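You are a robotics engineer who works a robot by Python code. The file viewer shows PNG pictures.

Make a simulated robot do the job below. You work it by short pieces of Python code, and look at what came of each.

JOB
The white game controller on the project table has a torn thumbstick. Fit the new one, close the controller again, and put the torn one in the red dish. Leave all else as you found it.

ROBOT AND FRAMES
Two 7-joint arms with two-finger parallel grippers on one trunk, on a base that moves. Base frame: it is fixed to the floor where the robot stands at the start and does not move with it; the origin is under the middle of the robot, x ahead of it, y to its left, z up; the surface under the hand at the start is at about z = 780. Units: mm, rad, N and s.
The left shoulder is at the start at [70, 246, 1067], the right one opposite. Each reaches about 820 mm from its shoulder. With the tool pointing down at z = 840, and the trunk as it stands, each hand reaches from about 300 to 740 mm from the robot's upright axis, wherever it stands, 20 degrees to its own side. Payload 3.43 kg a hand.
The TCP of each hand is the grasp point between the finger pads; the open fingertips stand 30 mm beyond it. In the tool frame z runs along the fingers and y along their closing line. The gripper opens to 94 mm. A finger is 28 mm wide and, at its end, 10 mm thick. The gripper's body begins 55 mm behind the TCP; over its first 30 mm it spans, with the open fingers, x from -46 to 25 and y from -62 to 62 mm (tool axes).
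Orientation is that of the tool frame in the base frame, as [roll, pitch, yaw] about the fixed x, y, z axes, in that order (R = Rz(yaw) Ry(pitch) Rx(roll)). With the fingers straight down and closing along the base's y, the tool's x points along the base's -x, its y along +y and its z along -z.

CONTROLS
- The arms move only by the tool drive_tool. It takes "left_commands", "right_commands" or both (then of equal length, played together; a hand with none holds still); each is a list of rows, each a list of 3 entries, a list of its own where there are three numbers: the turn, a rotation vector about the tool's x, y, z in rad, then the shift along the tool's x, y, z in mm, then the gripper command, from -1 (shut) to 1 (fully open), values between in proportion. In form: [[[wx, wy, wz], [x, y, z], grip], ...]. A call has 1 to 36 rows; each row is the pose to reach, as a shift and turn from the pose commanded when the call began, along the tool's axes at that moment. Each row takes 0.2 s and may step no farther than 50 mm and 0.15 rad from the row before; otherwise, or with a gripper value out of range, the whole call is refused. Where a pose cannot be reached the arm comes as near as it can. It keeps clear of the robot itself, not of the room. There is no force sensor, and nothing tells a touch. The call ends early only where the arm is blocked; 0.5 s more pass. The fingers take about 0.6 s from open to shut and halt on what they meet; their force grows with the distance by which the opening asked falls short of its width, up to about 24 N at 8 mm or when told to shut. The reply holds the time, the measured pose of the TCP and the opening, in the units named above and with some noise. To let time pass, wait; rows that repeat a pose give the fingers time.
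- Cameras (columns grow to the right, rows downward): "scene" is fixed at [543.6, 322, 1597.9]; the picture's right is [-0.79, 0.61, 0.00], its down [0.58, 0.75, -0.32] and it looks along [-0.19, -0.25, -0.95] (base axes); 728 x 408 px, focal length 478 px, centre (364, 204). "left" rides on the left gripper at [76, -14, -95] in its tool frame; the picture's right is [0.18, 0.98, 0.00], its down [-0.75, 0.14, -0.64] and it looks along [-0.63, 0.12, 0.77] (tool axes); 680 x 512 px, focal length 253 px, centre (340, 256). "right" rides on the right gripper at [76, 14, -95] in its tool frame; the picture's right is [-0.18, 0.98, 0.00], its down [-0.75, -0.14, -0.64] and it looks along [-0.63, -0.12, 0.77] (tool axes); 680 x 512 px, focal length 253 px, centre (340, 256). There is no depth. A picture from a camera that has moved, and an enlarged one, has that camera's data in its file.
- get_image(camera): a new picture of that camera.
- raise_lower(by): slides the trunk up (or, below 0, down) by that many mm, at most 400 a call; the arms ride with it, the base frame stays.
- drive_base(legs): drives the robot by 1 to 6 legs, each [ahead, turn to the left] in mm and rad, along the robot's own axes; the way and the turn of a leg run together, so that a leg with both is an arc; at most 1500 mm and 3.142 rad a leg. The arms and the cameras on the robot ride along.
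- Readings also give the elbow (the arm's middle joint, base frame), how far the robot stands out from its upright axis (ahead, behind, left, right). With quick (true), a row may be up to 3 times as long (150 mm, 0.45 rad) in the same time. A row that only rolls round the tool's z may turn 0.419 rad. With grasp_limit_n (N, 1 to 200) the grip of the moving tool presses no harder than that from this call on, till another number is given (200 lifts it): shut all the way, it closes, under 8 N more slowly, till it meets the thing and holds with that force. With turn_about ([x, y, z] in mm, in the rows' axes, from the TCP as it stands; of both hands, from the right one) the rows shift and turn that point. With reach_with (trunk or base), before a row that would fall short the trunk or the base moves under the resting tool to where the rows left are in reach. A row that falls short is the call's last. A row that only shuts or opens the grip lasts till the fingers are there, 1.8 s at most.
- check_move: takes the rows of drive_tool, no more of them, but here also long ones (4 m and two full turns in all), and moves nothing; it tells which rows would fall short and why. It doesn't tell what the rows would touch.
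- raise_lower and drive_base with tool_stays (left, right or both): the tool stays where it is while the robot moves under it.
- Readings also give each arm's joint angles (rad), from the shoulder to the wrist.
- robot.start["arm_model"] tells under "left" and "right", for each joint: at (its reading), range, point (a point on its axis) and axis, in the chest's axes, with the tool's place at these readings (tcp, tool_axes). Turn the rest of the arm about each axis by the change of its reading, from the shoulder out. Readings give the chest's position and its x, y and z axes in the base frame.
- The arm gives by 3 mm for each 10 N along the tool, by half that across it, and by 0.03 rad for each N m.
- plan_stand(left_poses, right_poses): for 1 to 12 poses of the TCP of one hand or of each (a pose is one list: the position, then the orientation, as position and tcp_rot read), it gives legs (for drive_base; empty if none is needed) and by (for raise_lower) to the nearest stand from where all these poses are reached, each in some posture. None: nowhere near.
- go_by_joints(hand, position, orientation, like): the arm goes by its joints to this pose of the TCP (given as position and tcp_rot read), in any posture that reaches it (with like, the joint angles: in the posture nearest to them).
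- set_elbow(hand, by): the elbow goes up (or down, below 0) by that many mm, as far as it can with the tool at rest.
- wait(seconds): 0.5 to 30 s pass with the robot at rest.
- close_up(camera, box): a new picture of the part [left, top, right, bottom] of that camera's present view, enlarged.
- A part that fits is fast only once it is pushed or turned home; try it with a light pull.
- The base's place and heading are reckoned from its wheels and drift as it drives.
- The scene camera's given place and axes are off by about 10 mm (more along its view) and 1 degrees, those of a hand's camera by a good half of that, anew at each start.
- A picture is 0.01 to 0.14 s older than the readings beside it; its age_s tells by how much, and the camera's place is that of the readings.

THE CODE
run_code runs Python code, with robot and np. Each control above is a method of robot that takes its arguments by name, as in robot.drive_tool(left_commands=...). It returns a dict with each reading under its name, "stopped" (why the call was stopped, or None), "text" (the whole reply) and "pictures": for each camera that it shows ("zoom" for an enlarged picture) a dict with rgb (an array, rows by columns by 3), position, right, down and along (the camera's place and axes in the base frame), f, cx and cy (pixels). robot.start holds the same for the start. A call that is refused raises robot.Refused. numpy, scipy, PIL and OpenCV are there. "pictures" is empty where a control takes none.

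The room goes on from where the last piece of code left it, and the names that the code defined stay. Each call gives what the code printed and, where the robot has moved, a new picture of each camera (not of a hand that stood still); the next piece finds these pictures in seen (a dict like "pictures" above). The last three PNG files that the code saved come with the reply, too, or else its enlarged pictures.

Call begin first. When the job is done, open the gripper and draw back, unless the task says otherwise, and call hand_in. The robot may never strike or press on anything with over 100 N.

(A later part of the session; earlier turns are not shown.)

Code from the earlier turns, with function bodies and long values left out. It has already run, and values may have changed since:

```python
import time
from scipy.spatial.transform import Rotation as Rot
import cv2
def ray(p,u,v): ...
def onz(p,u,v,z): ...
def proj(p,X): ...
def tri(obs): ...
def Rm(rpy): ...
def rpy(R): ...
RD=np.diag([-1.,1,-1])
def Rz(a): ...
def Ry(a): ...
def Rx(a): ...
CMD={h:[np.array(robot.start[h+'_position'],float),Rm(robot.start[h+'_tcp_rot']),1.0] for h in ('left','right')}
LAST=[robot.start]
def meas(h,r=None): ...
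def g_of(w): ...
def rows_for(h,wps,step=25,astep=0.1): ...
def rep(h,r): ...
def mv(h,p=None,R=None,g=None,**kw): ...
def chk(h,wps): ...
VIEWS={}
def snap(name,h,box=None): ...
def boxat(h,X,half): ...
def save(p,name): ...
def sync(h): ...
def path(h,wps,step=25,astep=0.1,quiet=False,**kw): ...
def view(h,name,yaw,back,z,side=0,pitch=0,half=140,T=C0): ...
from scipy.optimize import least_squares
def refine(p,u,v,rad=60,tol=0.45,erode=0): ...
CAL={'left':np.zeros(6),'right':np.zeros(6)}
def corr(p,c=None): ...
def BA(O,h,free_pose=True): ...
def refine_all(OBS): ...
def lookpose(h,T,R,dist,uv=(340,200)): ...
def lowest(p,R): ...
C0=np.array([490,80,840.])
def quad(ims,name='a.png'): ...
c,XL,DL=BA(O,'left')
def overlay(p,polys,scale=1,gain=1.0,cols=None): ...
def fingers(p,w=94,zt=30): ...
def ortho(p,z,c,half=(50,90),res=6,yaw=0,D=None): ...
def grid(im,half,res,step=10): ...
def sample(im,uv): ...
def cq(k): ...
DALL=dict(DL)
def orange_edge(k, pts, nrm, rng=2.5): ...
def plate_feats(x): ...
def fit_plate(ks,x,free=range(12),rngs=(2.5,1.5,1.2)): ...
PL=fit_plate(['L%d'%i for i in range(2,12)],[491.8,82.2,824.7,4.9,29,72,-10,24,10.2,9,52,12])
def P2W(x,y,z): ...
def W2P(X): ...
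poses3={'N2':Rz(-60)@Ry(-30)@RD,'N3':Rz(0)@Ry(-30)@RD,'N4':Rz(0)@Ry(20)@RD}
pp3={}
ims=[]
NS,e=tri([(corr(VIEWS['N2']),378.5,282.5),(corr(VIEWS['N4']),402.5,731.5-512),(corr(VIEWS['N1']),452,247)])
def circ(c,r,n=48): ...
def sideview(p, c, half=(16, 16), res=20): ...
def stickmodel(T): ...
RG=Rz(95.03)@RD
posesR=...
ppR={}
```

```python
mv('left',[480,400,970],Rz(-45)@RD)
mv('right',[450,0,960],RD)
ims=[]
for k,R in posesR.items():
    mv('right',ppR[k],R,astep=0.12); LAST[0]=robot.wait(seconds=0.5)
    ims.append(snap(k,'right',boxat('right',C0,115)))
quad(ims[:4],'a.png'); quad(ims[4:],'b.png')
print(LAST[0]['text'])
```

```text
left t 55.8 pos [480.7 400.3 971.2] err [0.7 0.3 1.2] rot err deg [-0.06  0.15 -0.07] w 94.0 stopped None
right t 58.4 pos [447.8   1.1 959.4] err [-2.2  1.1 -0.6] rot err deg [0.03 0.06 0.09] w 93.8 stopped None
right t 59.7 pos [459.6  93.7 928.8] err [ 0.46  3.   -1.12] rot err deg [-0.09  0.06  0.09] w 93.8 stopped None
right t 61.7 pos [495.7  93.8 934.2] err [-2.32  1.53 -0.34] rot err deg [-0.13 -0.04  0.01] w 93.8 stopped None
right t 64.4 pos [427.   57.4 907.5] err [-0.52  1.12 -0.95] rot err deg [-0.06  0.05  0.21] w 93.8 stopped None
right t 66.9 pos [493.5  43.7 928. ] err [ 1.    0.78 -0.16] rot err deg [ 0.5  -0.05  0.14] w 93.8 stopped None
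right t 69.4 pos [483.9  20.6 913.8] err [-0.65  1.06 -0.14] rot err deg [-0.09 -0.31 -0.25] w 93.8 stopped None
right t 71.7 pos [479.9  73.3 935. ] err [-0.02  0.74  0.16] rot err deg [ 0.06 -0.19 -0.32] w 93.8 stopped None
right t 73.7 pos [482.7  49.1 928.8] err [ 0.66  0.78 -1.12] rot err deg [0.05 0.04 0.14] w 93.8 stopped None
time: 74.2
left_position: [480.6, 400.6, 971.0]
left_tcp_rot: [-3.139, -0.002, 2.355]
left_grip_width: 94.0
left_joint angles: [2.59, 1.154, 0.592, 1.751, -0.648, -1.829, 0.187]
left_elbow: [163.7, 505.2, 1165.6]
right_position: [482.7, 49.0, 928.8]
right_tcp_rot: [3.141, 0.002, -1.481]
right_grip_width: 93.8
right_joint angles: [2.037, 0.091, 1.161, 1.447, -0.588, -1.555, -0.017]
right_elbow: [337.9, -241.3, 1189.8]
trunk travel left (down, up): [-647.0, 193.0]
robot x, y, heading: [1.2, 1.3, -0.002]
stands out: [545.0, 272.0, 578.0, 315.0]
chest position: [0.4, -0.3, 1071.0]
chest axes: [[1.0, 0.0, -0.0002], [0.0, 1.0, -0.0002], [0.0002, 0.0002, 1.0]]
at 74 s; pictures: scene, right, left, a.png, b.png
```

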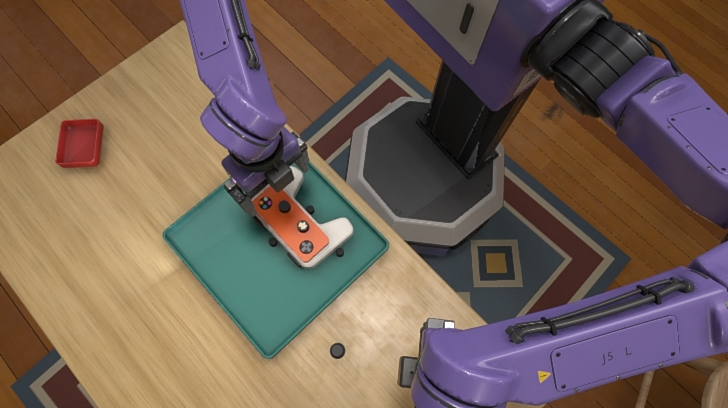

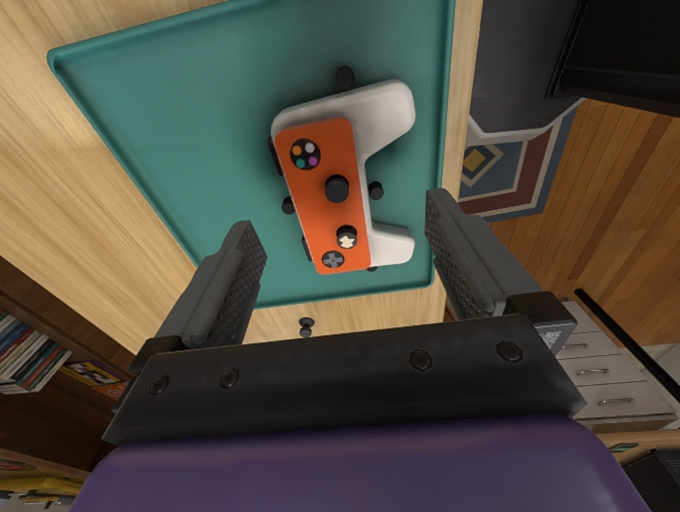

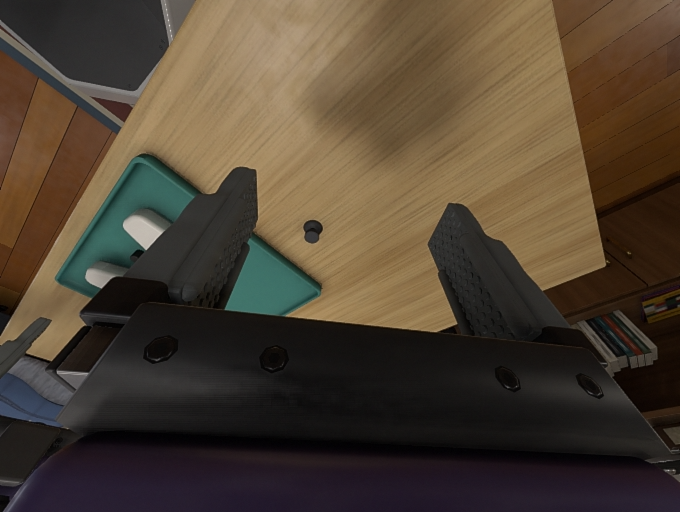

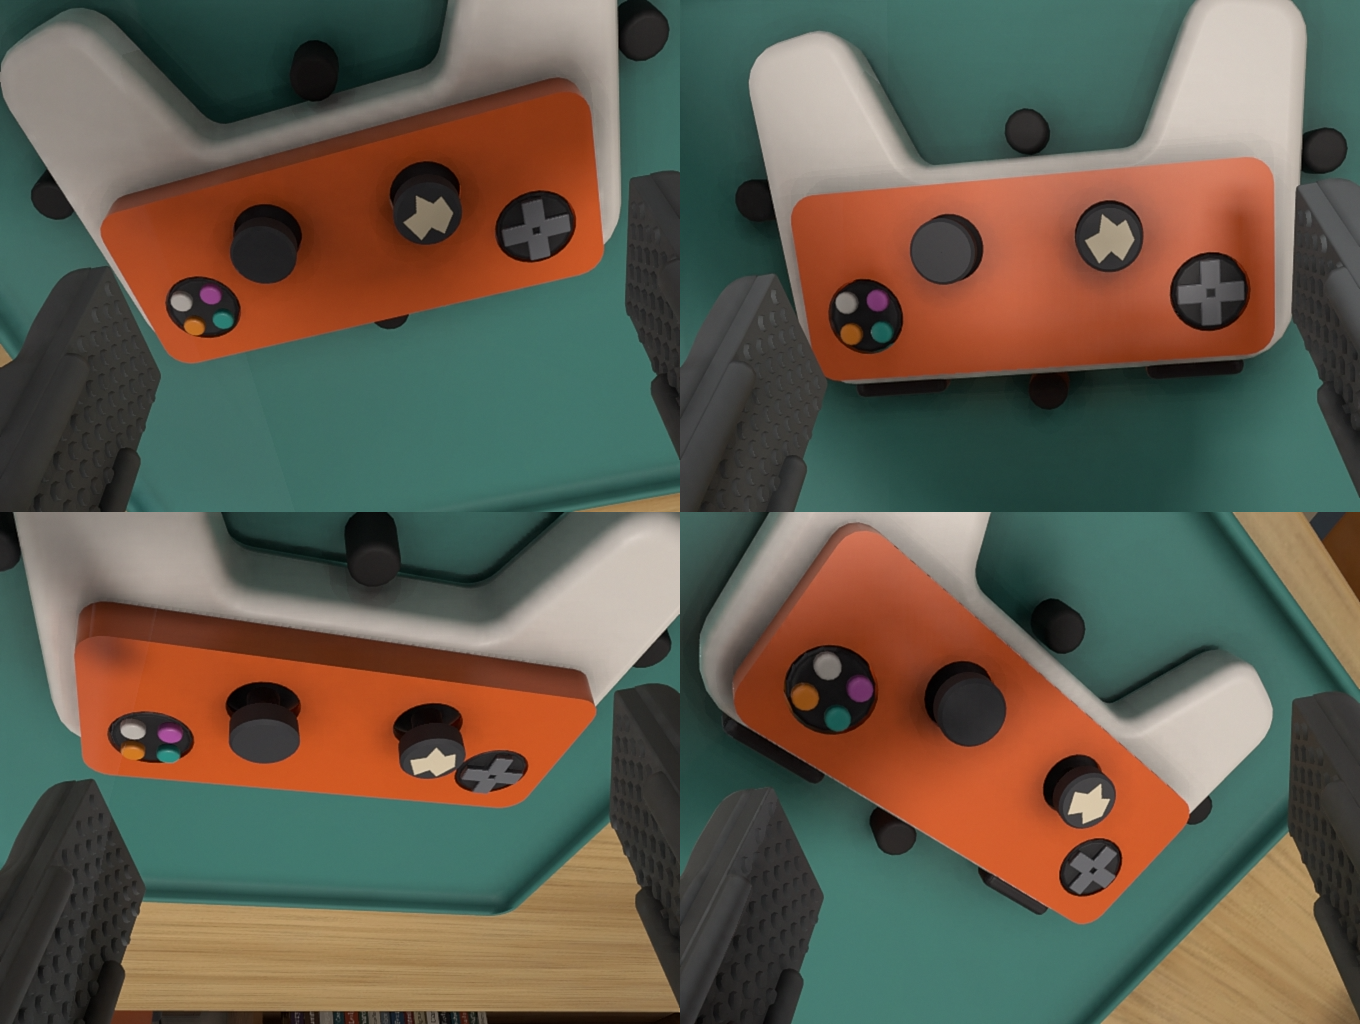

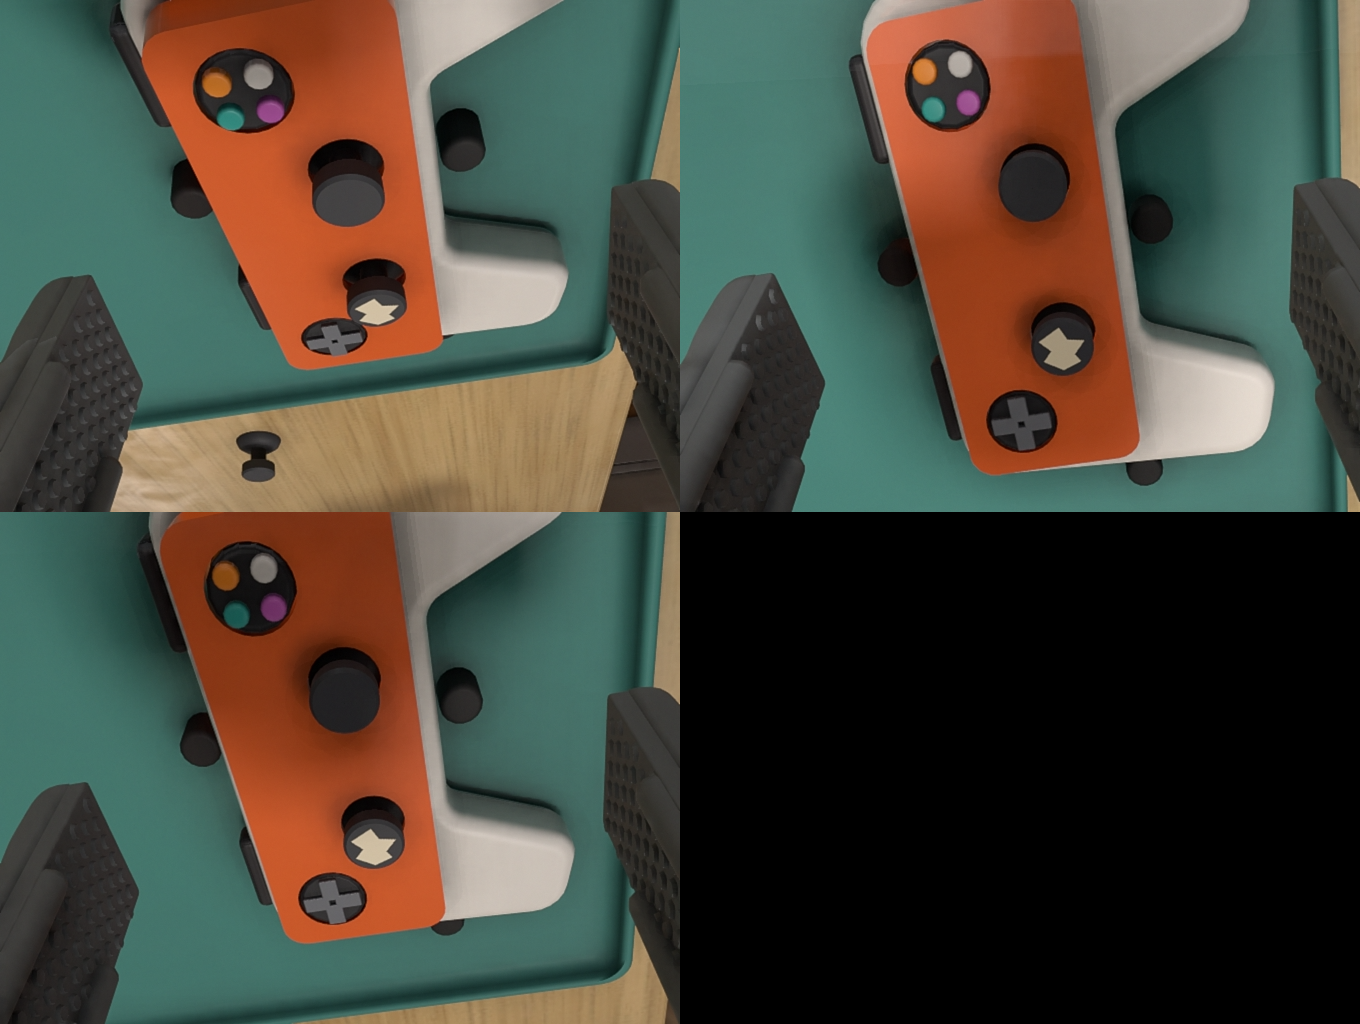

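```python
OBSR={'R1':dict(pu=(210,296),te=(223,321),wh=(181,302),dp=(536,230),tear=(429,218)),
'R2':dict(pu=(197,301),te=(201,332),wh=(166,303),dp=(531,292),tear=(429,240)),
'R3':dict(pu=(170,223),te=(168,244),wh=(133,220),dp=(492,264),tear=(433,251)),
'R4':dict(pu=(180,177),te=(157,208),wh=(147,154),dp=(411,358),tear=(409,291)),
'R5':dict(pu=(270,111),te=(230,119),wh=(259,76),dp=(335,341),tear=(376,312)),
'R6':dict(pu=(288,103),te=(253,110),wh=(280,64),dp=(341,425),tear=(381,349)),
'R7':dict(pu=(273,96),te=(236,103),wh=(264,57),dp=(332,390),tear=(374,335))}
OR=refine_all(OBSR)
c,XR,DR=BA(OR,'right'); CAL['right']=c; DALL.update(DR)
PLR=fit_plate(list(OBSR),np.r_[PL[:3]+np.mean([XR[k]-XL[k] for k in XL],0),PL[3:]])
p=snap('tmp','right',[150,130,550,430])
save(overlay(p,fingers(p),2,1.5),'a.png')
```

```text
cost 13.803655426090849 n 55 cal [-0.6  -2.06 -2.43] [ 0.53  0.43 -0.19] sd [1.04 1.22 4.9 ] [0.23 0.27 0.36]
dp [496.74 138.36 823.41] [0.5  1.35 0.88]
pu [501.33  34.81 824.42] [0.53 1.13 0.81]
te [511.44  35.75 824.35] [0.66 1.11 0.81]
tear [480.47 107.28 835.14] [0.44 0.69 0.72]
wh [502.31  24.64 824.41] [0.58 1.35 0.81]
R1 [-0.21  0.13 -0.18] [-0.06 -0.14 -0.03]
R2 [ 0.17 -0.17  0.22] [0.09 0.12 0.04]
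R3 [0.13 0.12 0.03] [-0.08  0.08 -0.  ]
R4 [0.01 0.07 0.06] [-0.03  0.04 -0.04]
R5 [-0.17 -0.17 -0.11] [ 0.11 -0.09 -0.02]
R6 [-0.3   0.06 -0.08] [-0.01 -0.16 -0.05]
R7 [ 0.36 -0.04  0.05] [0.   0.16 0.1 ]
plate [492.69  83.3  822.08   5.5   29.7   73.56 -10.27  24.52  10.32   9.18  54.14  12.06] n 613 med 0.106
at 74 s; pictures: a.png
```

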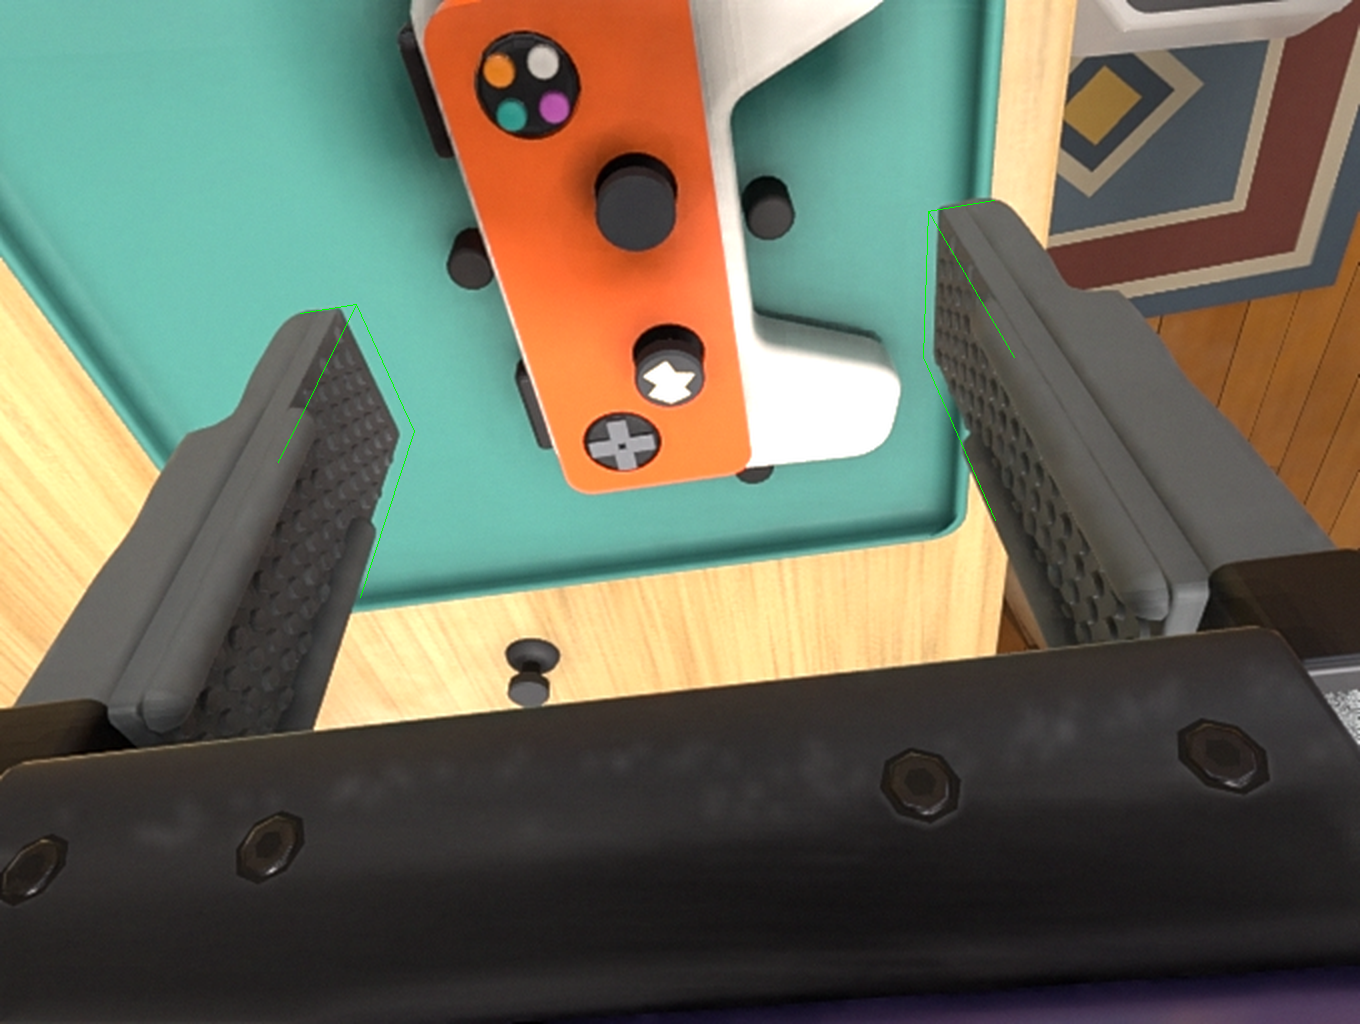

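```python
def BA2(O,h,XX):
    ks=list(O); cen=P2W(0,0,824)
    def res(x):
        c=x[:6];T=x[6:12];D=x[12:].reshape(-1,6);r=[]; Rr=Rot.from_rotvec(T[3:]).as_matrix()
        for i,k in enumerate(ks):
            q=corr(VIEWS[k],c+D[i])
            for n,uv in O[k].items(): r+=list((proj(q,cen+T[:3]+Rr@(XX[n]-cen))-uv)/0.7)
            r+=list(D[i][:3]/0.3)+list(D[i][3:]/0.002)
        r+=list(c[:3]/7)+list(c[3:]/0.012)+list(T[:3]/3)+list(T[3:]/0.005)
        return np.array(r)
    s=least_squares(res,np.r_[CAL[h],np.zeros(6+6*len(ks))],x_scale='jac')
    sd=np.sqrt(np.diag(np.linalg.inv(s.jac.T@s.jac)))
    print('cost',s.cost,'cal',s.x[:3],np.degrees(s.x[3:6]),'sd',sd[:3],'T',s.x[6:9],np.degrees(s.x[9:12]),sd[6:9])
    return s.x[:6],s.x[6:12],dict(zip(ks,s.x[12:].reshape(-1,6)))
c,T,DR=BA2(OR,'right',XL); CAL['right']=c; DALL.update(DR)
PLR=fit_plate(list(OBSR),np.r_[PL[:3]+T[:3],PL[3:]])
p=VIEWS['tmp']
save(overlay(p,fingers(p),2,1.5),'a.png')
```

```text
cost 17.724088760974364 cal [-0.11 -2.84  1.95] [0.45 0.26 0.1 ] sd [0.87 0.9  0.54] T [ 0.68  1.15 -1.73] [-0.08  0.02  0.08] [0.32 0.33 0.65]
plate [492.56  83.42 822.69   5.14  29.06  72.07 -10.04  24.02  10.1    8.98  53.01  11.82] n 612 med 0.091
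at 74 s; pictures: a.png
```

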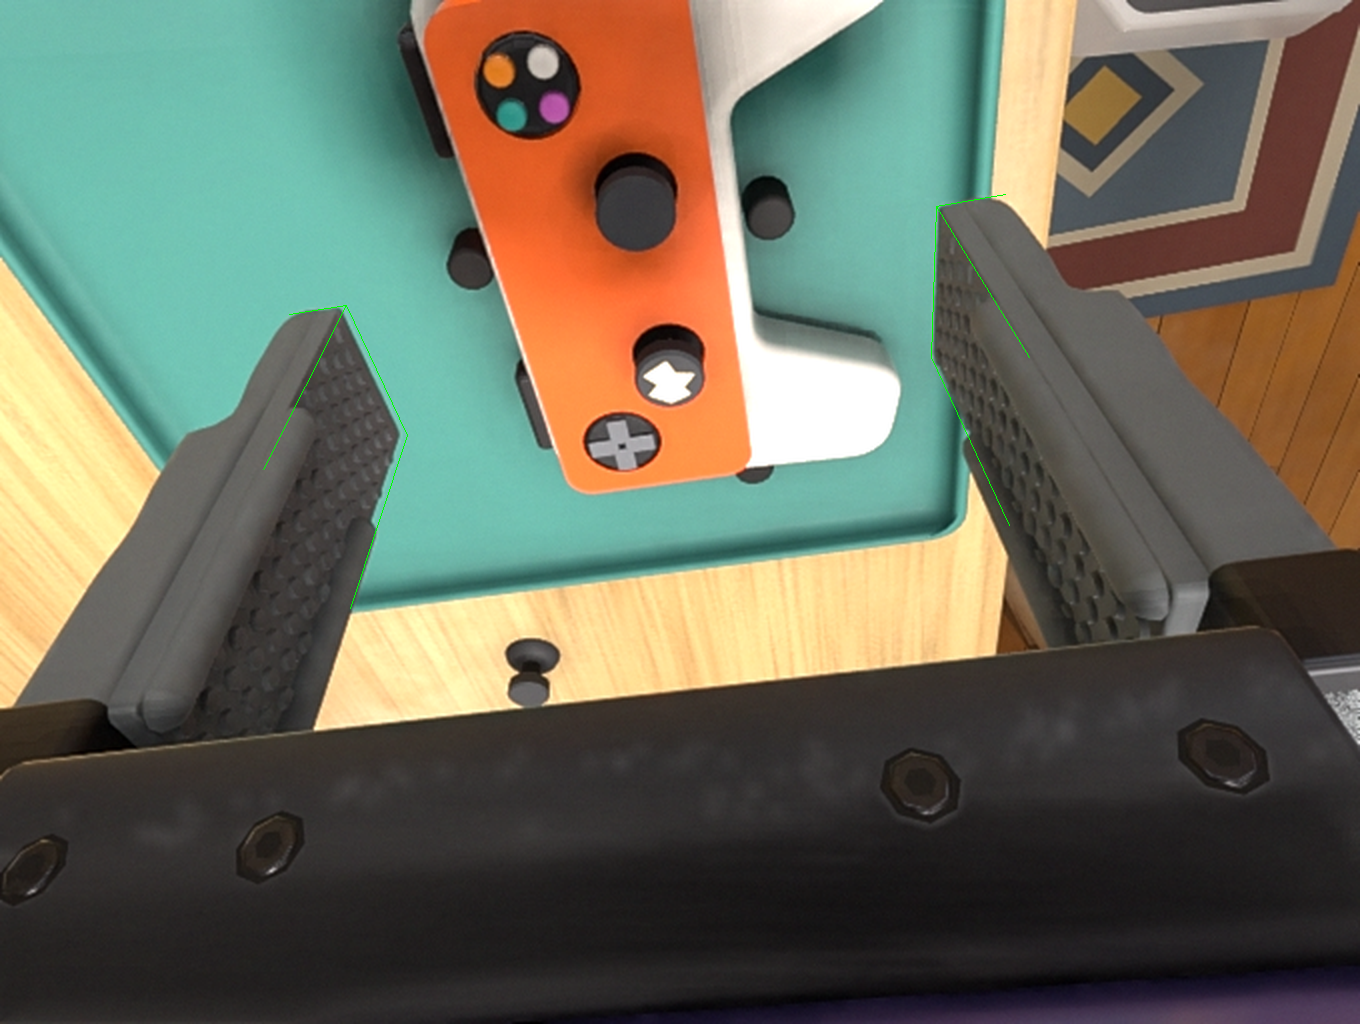

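```python
print('near peg',tri([(cq('R1'),315,78),(cq('R2'),346,131),(cq('R3'),373,566-512),(cq('R5'),464,153)]))
print('far peg',tri([(cq('R2'),368,391),(cq('R4'),894-680,837-512),(cq('R7'),201,748-512)]))
def avgpose(h,n=4):
    ps=[];Rs=[]
    for i in range(n):
        r=robot.get_image(camera='scene') if False else robot.wait(seconds=0.5); LAST[0]=r
        p,R=meas(h,r); ps.append(p); Rs.append(R)
    return np.mean(ps,0),Rot.from_matrix(np.array(Rs)).mean().as_matrix(),np.std(ps,0)
def settle(h,p,R,it=3,tol=0.2,n=2,axes=(1,1,1)):
    p=np.array(p,float)
    for i in range(it+1):
        m,Rr,sd=avgpose(h,n); e=(p-m)*axes; er=Rot.from_matrix(R@Rr.T).as_rotvec()
        if (np.linalg.norm(e)<tol and np.linalg.norm(er)<0.002) or i==it: break
        mv(h,CMD[h][0]+e,Rot.from_rotvec(er).as_matrix()@CMD[h][1],quiet=True)
    print('settle',h,'its',i,'at',m,'err',-e,'rot',np.degrees(-er),'cmd-off',CMD[h][0]-p)
RG=Rz(95.1)@RD; GP=np.array([492.56,83.42,844.0])
mv('right',GP+[0,0,35],RG,g_of(74))
settle('right',GP+[0,0,35],RG)
print(avgpose('right',6)[2])
p=snap('G0','right',[170,100,510,356]); save(p,'a.png')
fit_plate(['G0'],PLR,[0,1,3])
```

```text
near peg (array([449.71,  79.54, 799.66]), array([0.54, 0.29, 0.43, 0.38]))
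far peg (array([535.62,  87.09, 799.13]), array([0.02, 0.41, 0.39]))
right t 75.2 pos [492.8  84.4 878.9] err [ 0.24  0.98 -0.1 ] rot err deg [0.05 0.1  0.1 ] w 74.0 stopped None
settle right its 3 at [492.6  84.8 879. ] err [ 0.04  1.38 -0.  ] rot [0.11 0.1  0.1 ] cmd-off [0.43 0.11 0.95]
[0. 0. 0.]
plate [492.6   84.24 822.69   5.06  29.06  72.07 -10.04  24.02  10.1    8.98  53.01  11.82] n 75 med 0.136
at 84 s; pictures: scene, right, a.png
```

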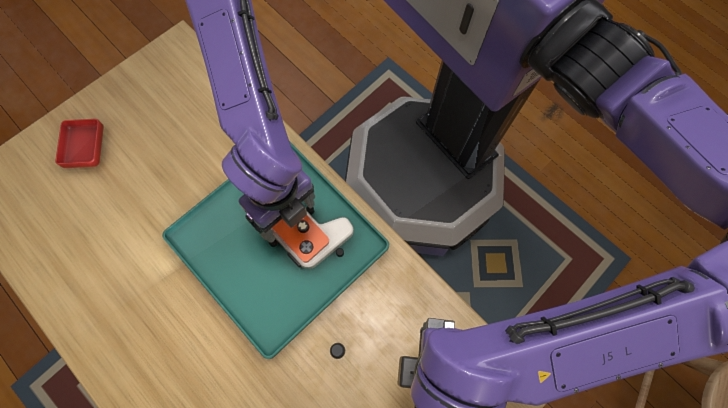

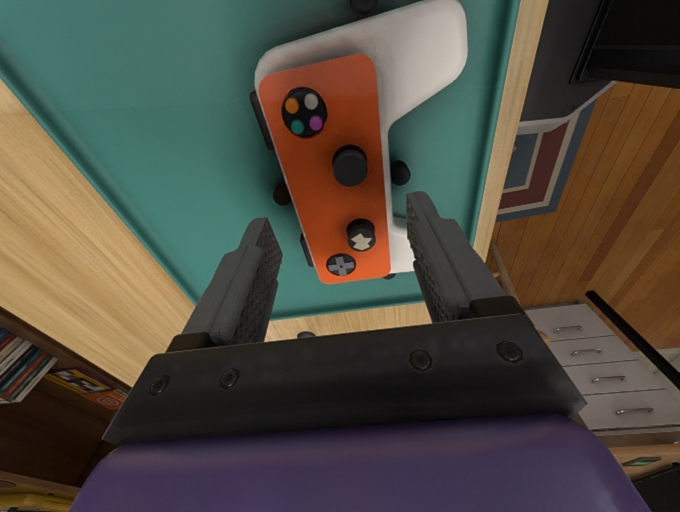

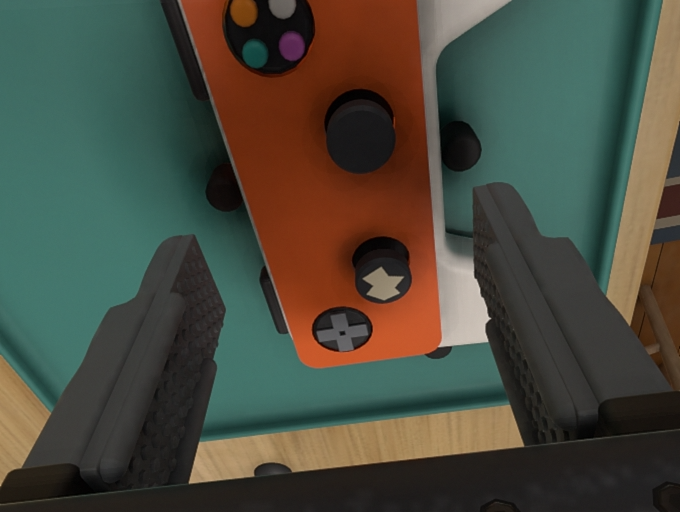

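```python
import io,contextlib
def quietly(f,*a,**k):
    with contextlib.redirect_stdout(io.StringIO()): return f(*a,**k)
def vis_pose(h,ref,box,name='tmpv'):
    p=snap(name,h,box); x=quietly(fit_plate,[name],ref,[0,1,3],(2.5,1.5))
    dR=Rz(ref[3]-x[3]); tp=np.r_[ref[:2],0]+dR@(p['tp']-np.r_[x[:2],0])
    return tp,ref[3]-x[3],p
base=CMD['right'][0].copy(); t0=time.time()
for d in [(0,0,0),(0,-.4,0),(0,-.8,0),(0,-1.2,0),(0,-1.6,0),(0,-2,0),(0,-1.6,0),(0,-1.2,0),(0,-.8,0),(0,-.4,0),(0,0,0),(.4,0,0),(.8,0,0),(1.2,0,0),(.8,0,0),(.4,0,0),(0,0,0)]:
    r=mv('right',base+d,quiet=True); LAST[0]=robot.wait(seconds=0.5)
    tp,dy,p=vis_pose('right',PLR,[170,60,510,316])
    print(d,'read',p['tp']-base,'vis',tp-base,'dyaw %.2f'%dy,LAST[0]['right_tcp_rot'],LAST[0]['chest position'])
print(time.time()-t0)
```

```text
(0, 0, 0) read [-0.39  1.27 -0.95] vis [-0.42  0.54 -0.95] dyaw 0.14 [3.14, 0.002, -1.48] [0.6, -0.8, 1070.6]
(0, -0.4, 0) read [-0.39  1.27 -0.95] vis [-0.4   0.54 -0.95] dyaw 0.14 [3.14, 0.002, -1.48] [0.6, -0.8, 1070.6]
(0, -0.8, 0) read [ 0.91  0.77 -1.35] vis [ 0.96  1.22 -1.35] dyaw 0.04 [3.14, 0.002, -1.48] [0.6, -0.8, 1070.6]
(0, -1.2, 0) read [ 0.91  0.87 -1.35] vis [ 1.02  1.32 -1.35] dyaw 0.05 [3.14, 0.002, -1.48] [0.6, -0.8, 1070.6]
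(0, -1.6, 0) read [-0.29 -0.43 -0.85] vis [-1.41 -1.21 -0.85] dyaw 0.00 [3.14, 0.002, -1.48] [0.6, -0.7, 1070.6]
(0, -2, 0) read [-0.29 -0.53 -0.85] vis [-1.44 -1.37 -0.85] dyaw 0.03 [3.14, 0.002, -1.48] [0.6, -0.8, 1070.6]
(0, -1.6, 0) read [-0.29 -0.43 -0.85] vis [-1.43 -1.23 -0.85] dyaw 0.02 [3.14, 0.002, -1.48] [0.6, -0.8, 1070.6]
(0, -1.2, 0) read [-0.29 -0.43 -0.85] vis [-1.44 -1.22 -0.85] dyaw 0.00 [3.14, 0.002, -1.48] [0.6, -0.8, 1070.6]
(0, -0.8, 0) read [-0.59  0.57 -1.55] vis [-1.97  0.11 -1.55] dyaw 0.04 [3.14, 0.002, -1.48] [0.6, -0.7, 1070.6]
(0, -0.4, 0) read [-0.59  0.47 -1.55] vis [-1.95  0.04 -1.55] dyaw 0.03 [3.14, 0.002, -1.48] [0.6, -0.8, 1070.6]
(0, 0, 0) read [-0.49  0.47 -1.45] vis [-1.84  0.03 -1.45] dyaw 0.02 [3.14, 0.002, -1.48] [0.6, -0.8, 1070.6]
(0.4, 0, 0) read [-0.59  0.57 -1.45] vis [-1.96  0.15 -1.45] dyaw 0.02 [3.14, 0.002, -1.48] [0.6, -0.8, 1070.6]
(0.8, 0, 0) read [ 1.31  0.67 -2.25] vis [ 1.4   1.   -2.25] dyaw -0.02 [-3.141, 0.002, -1.48] [0.6, -0.7, 1070.6]
(1.2, 0, 0) read [ 1.31  0.57 -2.15] vis [ 1.38  0.92 -2.15] dyaw -0.01 [-3.141, 0.002, -1.48] [0.6, -0.8, 1070.6]
(0.8, 0, 0) read [ 1.31  0.57 -2.15] vis [ 1.41  0.9  -2.15] dyaw -0.02 [-3.141, 0.002, -1.48] [0.6, -0.8, 1070.6]
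(0.4, 0, 0) read [ 0.71  0.67 -0.45] vis [ 0.12  0.61 -0.45] dyaw 0.06 [-3.141, 0.002, -1.48] [0.6, -0.8, 1070.6]
(0, 0, 0) read [ 0.71  0.67 -0.55] vis [ 0.12  0.59 -0.55] dyaw 0.07 [-3.141, 0.002, -1.48] [0.6, -0.8, 1070.6]
38.2928729057312
at 98 s; pictures: scene, 197_zoom.png, 200_zoom.png, 203_zoom.png
```

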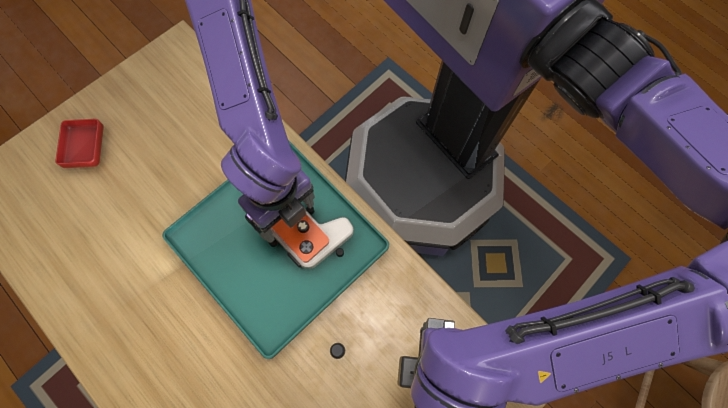

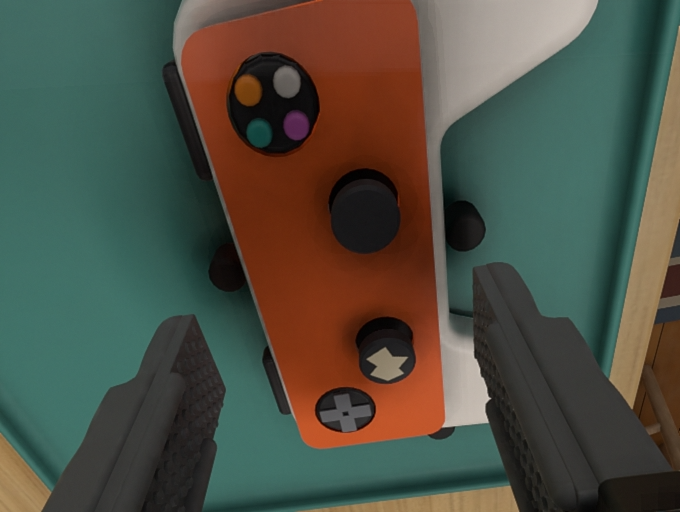

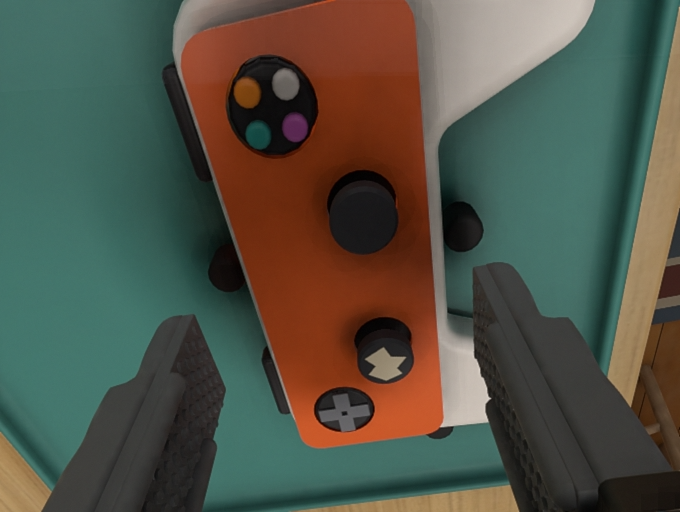

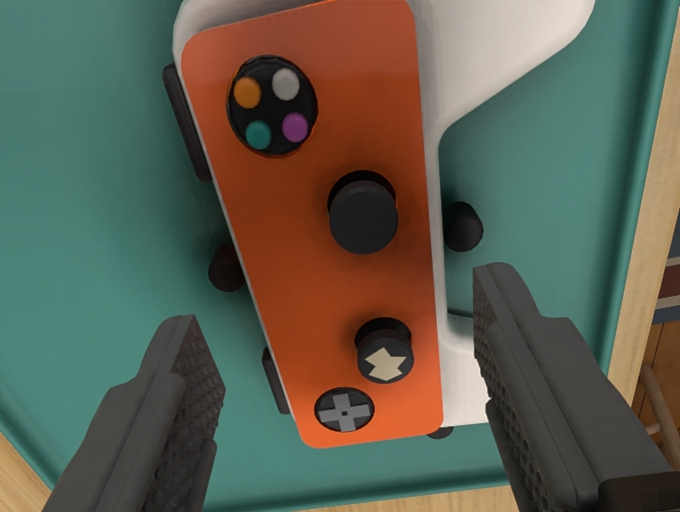

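```python
def trunk(by,**kw):
    r=robot.raise_lower(by=by,**kw); LAST[0]=r
    for h in CMD:
        if kw.get('tool_stays') not in (h,'both'): CMD[h][0]=CMD[h][0]+[0,0,by]
    if r['stopped']: print(r['text'])
    return r
for by in [-5,-10,5,10,-2,2]:
    t=LAST[0]['time']; r=trunk(by); t1=r['time']; LAST[0]=robot.wait(seconds=0.5)
    tp,dy,p=vis_pose('right',PLR,[170,60,510,316])
    print(by,'dt %.1f'%(t1-t),'read',p['tp']-base,'vis',tp-base,'dyaw %.2f'%dy,LAST[0]['right_tcp_rot'],LAST[0]['chest position'])
save(p,'a.png')
```

```text
-5 dt 0.8 read [ 1.21  0.77 -5.75] vis [ 1.88  1.94 -5.75] dyaw 0.10 [-3.141, 0.002, -1.48] [-0.6, 0.7, 1064.6]
-10 dt 0.7 read [ -0.09   1.17 -15.25] vis [ -0.73   0.9  -15.25] dyaw 0.05 [-3.141, 0.002, -1.48] [1.3, 0.9, 1055.9]
5 dt 0.7 read [  0.41   2.17 -10.85] vis [ -0.32   2.15 -10.85] dyaw 0.09 [-3.141, 0.002, -1.48] [-0.0, 1.6, 1061.6]
10 dt 0.8 read [ 0.11  0.27 -0.75] vis [-0.73  1.13 -0.75] dyaw -0.02 [-3.141, 0.0, -1.48] [-0.2, 0.7, 1068.4]
-2 dt 0.7 read [ 0.21  0.77 -2.65] vis [-0.61  0.6  -2.65] dyaw 0.03 [-3.141, 0.001, -1.483] [-0.2, 0.7, 1068.4]
2 dt 0.8 read [-0.09 -0.83 -0.45] vis [-1.3  -0.5  -0.45] dyaw 0.10 [-3.141, 0.001, -1.481] [-0.2, 0.6, 1068.4]
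at 106 s; pictures: scene, a.png
```

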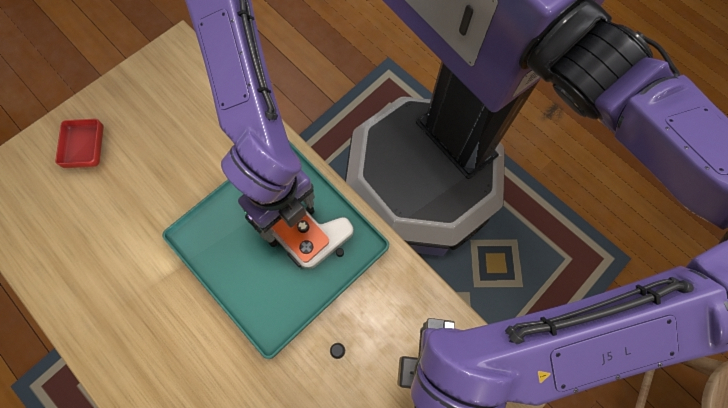

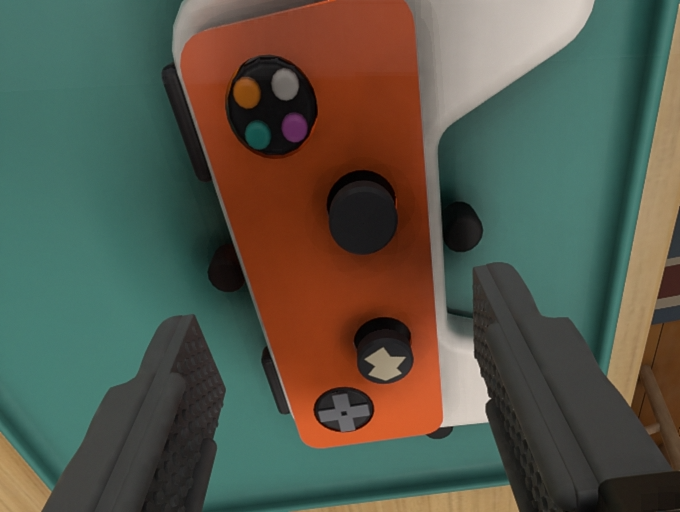

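```python
# nominal camera-in-tool transform, averaged over all views
HE={}
for h in('left','right'):
    ks=[k for k,p in VIEWS.items() if p['cam']==h]
    t=np.array([VIEWS[k]['tR'].T@(VIEWS[k]['position']-VIEWS[k]['tp']) for k in ks])
    Rr=Rot.from_matrix([VIEWS[k]['tR'].T@np.stack([VIEWS[k]['right'],VIEWS[k]['down'],VIEWS[k]['along']],1) for k in ks])
    print(h,t.mean(0),t.std(0),np.degrees((Rr.mean().inv()*Rr).as_rotvec().std(0)))
    A=Rr.mean().as_matrix(); tt=np.array([76,-14 if h=='left' else 14,-95.]); 
    HE[h]=[t.mean(0)+A@CAL[h][:3],A@Rot.from_rotvec(CAL[h][3:]).as_matrix()]; print(HE[h][0])
def camat(p,tp,tR):
    t,A=HE[p['cam']]; q=dict(p); q['position']=tp+tR@t; q['right'],q['down'],q['along']=(tR@A).T; return q
def edges_q(q,pts,nrm,rng):
    VIEWS['_']=q; global cq
    old=cq; cq=lambda k:q
    try: return orange_edge('_',pts,nrm,rng)
    finally: cq=old
def pnp_plate(p,ref,tp=None,tR=None,rsd=0.0015):
    tp=p['cp'] if tp is None else tp; tR=p['tR'] if tR is None else tR
    P,N=plate_feats(ref); x=np.zeros(6)
    def Q(x): return camat(p,tp+x[:3],Rot.from_rotvec(x[3:]).as_matrix()@tR)
    for rng in(3,1.5,1.2):
        E=edges_q(Q(x),P,N,rng); I=[i for i,e in enumerate(E) if e is not None]; U=np.array([E[i] for i in I])
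        def res(x):
            q=Q(x); d=np.array(q['along'])+((U[:,:1]-q['cx'])*q['right']+(U[:,1:]-q['cy'])*q['down'])/q['f']
            X=q['position']+d*((ref[2]-q['position'][2])/d[:,2])[:,None]
            return np.r_[((X-P[I])*N[I]).sum(1)/0.15,x[3:]/rsd]
        s=least_squares(res,x,loss='soft_l1',x_scale=[1,1,1,.01,.01,.01]); x=s.x
    return tp+x[:3],Rot.from_rotvec(x[3:]).as_matrix()@tR,len(I),np.median(abs(s.fun))*.15
base=CMD['right'][0].copy()
for d in [(0,0,0),(0,-.4,0),(0,-.8,0),(0,-1.2,0),(0,-.6,0),(0,0,0),(.4,0,0),(.8,0,0),(.4,0,0),(0,0,0),(0,0,-5),(0,0,-10),(0,0,0)]:
    r=mv('right',base+d,quiet=True); LAST[0]=robot.wait(seconds=0.5)
    p=snap('tmpv','right',[170,60,510,316]); tp,tR,n,e=pnp_plate(p,PLR,tR=CMD['right'][1],rsd=0.0003)
    print(d,'read',p['tp']-base,'vis',tp-base,np.degrees(Rot.from_matrix(tR@RG.T).as_rotvec()),n,round(e,2))
save(p,'a.png')
```

```text
left [ 76.08 -14.64 -95.74] [0.76 0.91 0.63] [0.09 0.05 0.08]
[ 66.73 -17.88 -86.33]
right [ 75.73  14.03 -94.74] [0.75 1.04 0.69] [0.09 0.07 0.06]
[ 76.66  14.09 -91.42]
(0, 0, 0) read [-0.09 -0.83 -0.45] vis [ 0.69  0.2  -1.06] [0.19 0.02 0.09] 86 0.12
(0, -0.4, 0) read [-0.09 -0.83 -0.45] vis [ 0.68  0.21 -1.07] [0.19 0.02 0.06] 85 0.1
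(0, -0.8, 0) read [-0.59 -1.43 -0.65] vis [ 0.25 -0.41 -1.22] [0.2  0.02 0.07] 87 0.13
(0, -1.2, 0) read [ 0.51 -0.03 -1.05] vis [ 1.16 -0.83 -1.39] [0.19 0.02 0.04] 86 0.12
(0, -0.6, 0) read [-0.69 -0.53 -1.35] vis [ 0.47 -0.04 -1.55] [0.2  0.02 0.07] 86 0.11
(0, 0, 0) read [-0.69 -0.53 -1.35] vis [ 0.46 -0.06 -1.56] [0.19 0.02 0.05] 85 0.11
(0.4, 0, 0) read [ 0.21  1.07 -0.25] vis [ 1.2   0.89 -1.76] [0.19 0.02 0.1 ] 86 0.08
(0.8, 0, 0) read [ 0.21  1.07 -0.15] vis [ 1.23  0.86 -1.62] [0.19 0.02 0.09] 86 0.11
(0.4, 0, 0) read [ 0.11 -0.13 -0.65] vis [ 0.7   0.3  -0.81] [0.19 0.02 0.06] 85 0.13
(0, 0, 0) read [ 0.11 -0.13 -0.65] vis [ 0.72  0.31 -0.87] [0.19 0.02 0.05] 85 0.12
(0, 0, -5) read [ 0.01  0.57 -5.45] vis [ 0.46  0.37 -5.94] [0.19 0.02 0.08] 85 0.1
(0, 0, -10) read [ -0.29   0.47 -10.15] vis [  0.01  -0.16 -11.32] [0.2  0.02 0.03] 86 0.11
(0, 0, 0) read [-0.39  0.87 -0.95] vis [ 0.4   0.51 -1.69] [0.19 0.02 0.08] 85 0.09
at 118 s; pictures: scene, a.png
```

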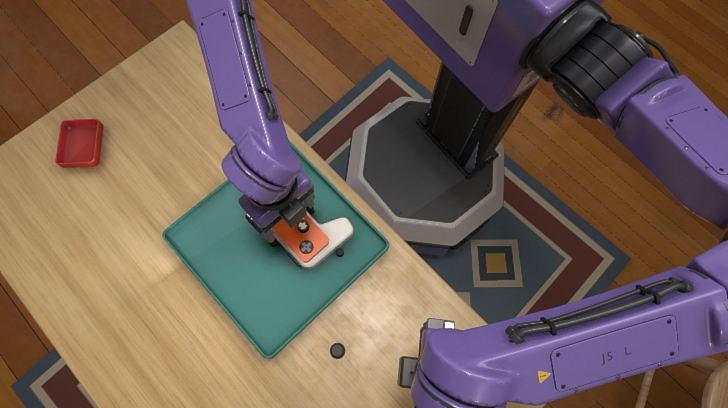

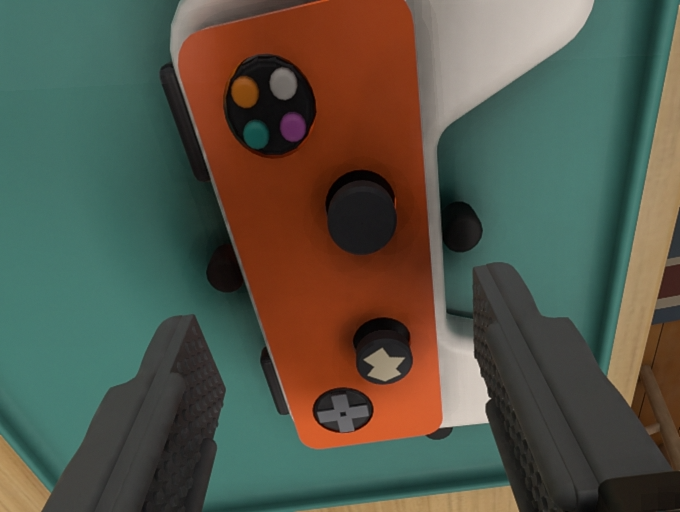

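```python
OFFR=np.array([-0.4,-0.3,1.2])
RGc=Rot.from_rotvec(np.radians([-0.15,-0.03,-0.06])).as_matrix()@CMD['right'][1]
print(np.degrees(Rot.from_matrix(CMD['right'][1]@RG.T).as_rotvec()))
mv('right',GP+OFFR+[0,0,12],RGc,step=10)
mv('right',GP+OFFR,step=4); LAST[0]=robot.wait(seconds=0.5)
p=snap('G1','right',[150,20,550,320]); save(p,'a.png')
tp,tR,n,e=pnp_plate(p,PLR); print(tp-GP,np.degrees(Rot.from_matrix(tR@RG.T).as_rotvec()),n,e)
```

```text
[ 0.2   0.02 -0.11]
right t 119.1 pos [494.2  82.4 856.8] err [ 2.04 -0.72 -0.4 ] rot err deg [-0.11  0.04  0.27] w 74.0 stopped None
right t 120.3 pos [491.9  83.2 843.9] err [-0.26  0.08 -1.3 ] rot err deg [-0.11  0.04  0.27] w 74.0 stopped None
[ 0.27  0.19 -1.17] [0.17 0.02 0.12] 86 0.0778190316557765
at 121 s; pictures: scene, right, a.png
```

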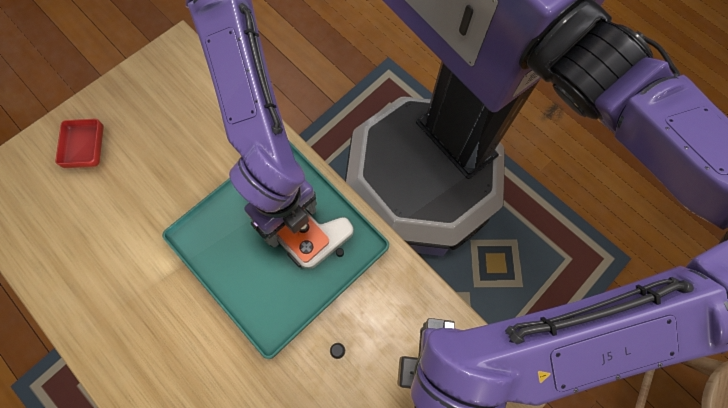

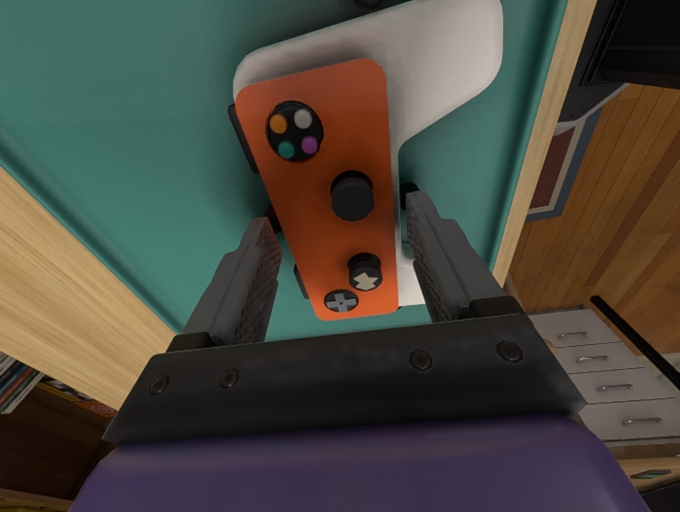

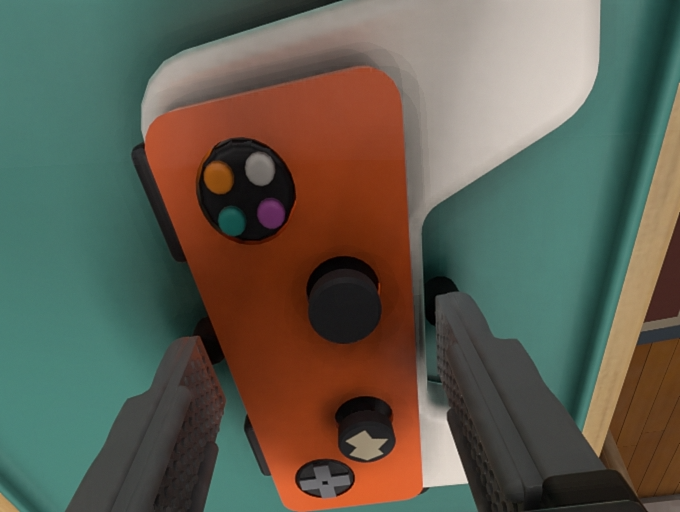

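```python
mv('right',CMD['right'][0]+[-0.2,-0.1,1.3])
RW=Rz(-80)@Ry(-30)@RD
pw=lookpose('left',P2W(0,50,815),RW,240,(345,225)); print(pw,lowest(pw,RW))
chk('left',[(pw,RW,None)])
mv('left',pw,RW); LAST[0]=robot.wait(seconds=0.5)
w0=snap('W0','left',boxat('left',P2W(0,50,810),80))
p=snap('G2','right',[150,20,550,320])
tp,tR,n,e=pnp_plate(p,PLR); print(tp-GP,np.degrees(Rot.from_matrix(tR@RG.T).as_rotvec()),n,e)
quad([w0,p])
```

```text
right t 121.3 pos [492.3  83.6 845.1] err [ 0.34  0.58 -1.4 ] rot err deg [0.06 0.11 0.15] w 74.0 stopped None
[455.76 225.46 881.79] 848.8098858721697
every row is in reach
left t 123.4 pos [454.6 226.8 883.5] err [-1.16  1.34  1.71] rot err deg [ 0.12  0.15 -0.15] w 94.0 stopped None
[-0.32 -0.37  0.76] [ 0.09 -0.01  0.13] 86 0.0934500647574085
at 124 s; pictures: scene, left, a.png
```

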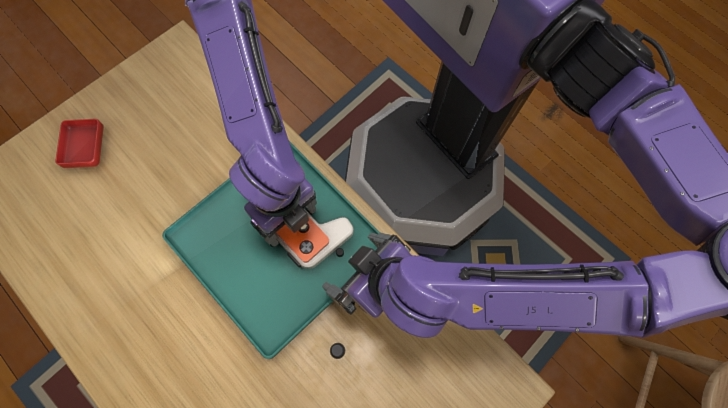

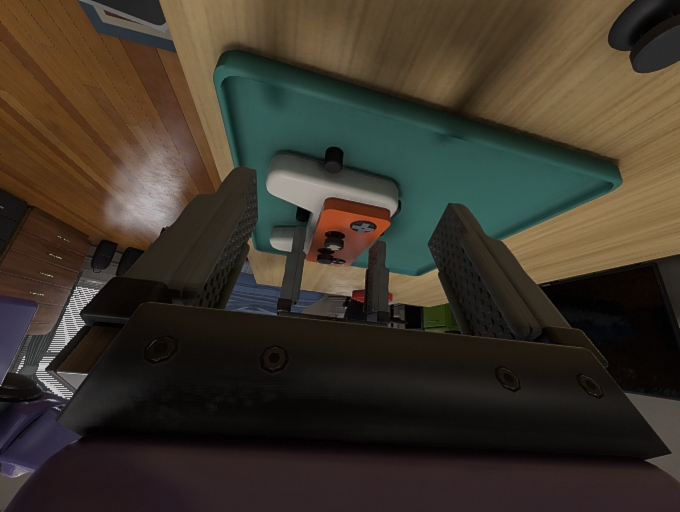

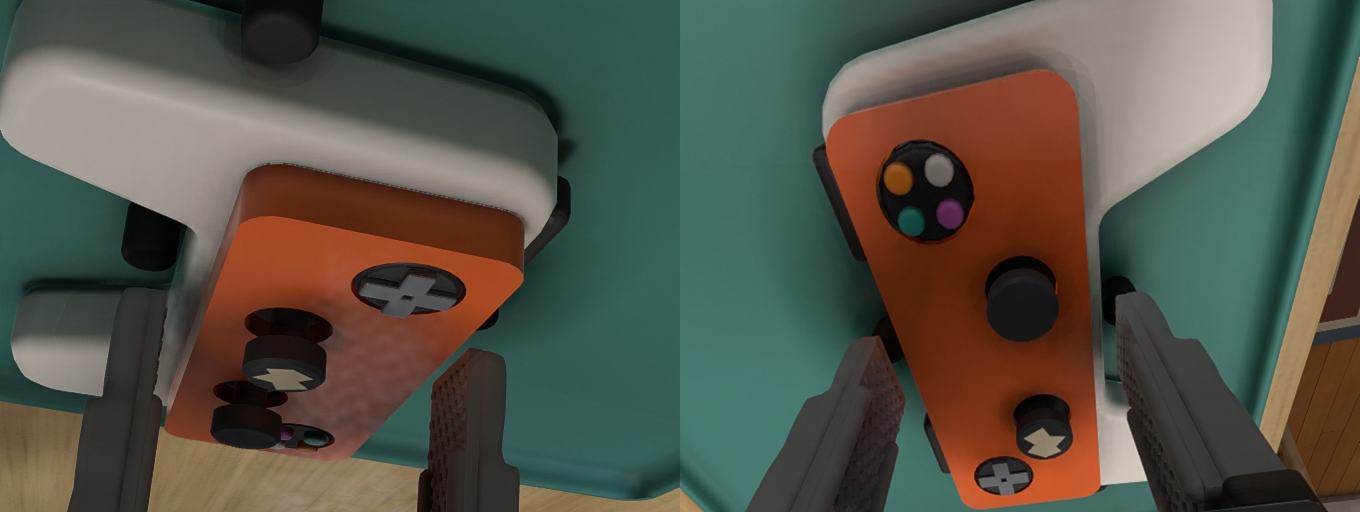

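```python
def grip(h,g,n=3,**kw): return path(h,[(None,None,g)]*n,**kw)
grip('right',g_of(63),1)
grip('right',-1,4,grasp_limit_n=20); LAST[0]=robot.wait(seconds=0.5); print(LAST[0]['right_grip_width'])
BW=boxat('left',P2W(0,50,805),90)
w1=snap('W1','left',BW); p1=snap('G3','right',[150,20,550,320])
tp,tR,n,e=pnp_plate(p1,PLR); print(tp-GP,np.degrees(Rot.from_matrix(tR@RG.T).as_rotvec()),n,e)
GCMD=[CMD['right'][0].copy(),CMD['right'][1].copy()]
mv('right',GCMD[0]+[0,0,4],step=1); LAST[0]=robot.wait(seconds=0.5)
w2=snap('W2','left',BW); p2=snap('G4','right',[150,20,550,320])
tp,tR,n,e=pnp_plate(p2,PLR,tp=GP); print(tp-GP,np.degrees(Rot.from_matrix(tR@RG.T).as_rotvec()),n,e)
quad([w1,p1,w2,p2])
```

```text
right t 124.5 pos [492.3  83.8 845. ] err [ 0.34  0.78 -1.5 ] rot err deg [ 0.01 -0.02 -0.25] w 63.0 stopped None
right t 125.7 pos [492.6  84.  845. ] err [ 0.64  0.98 -1.5 ] rot err deg [ 0.01 -0.02 -0.25] w 57.5 stopped None
57.5
[-0.28 -0.09  0.58] [ 0.08 -0.02 -0.17] 81 0.09105283331474148
right t 127.4 pos [491.2  82.1 849.4] err [-0.76 -0.92 -1.1 ] rot err deg [ 0.01 -0.02 -0.25] w 57.5 stopped None
[-0.29 -0.11  0.55] [ 0.09 -0.04 -0.16] 84 0.09115866340875635
at 128 s; pictures: scene, right, a.png
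```

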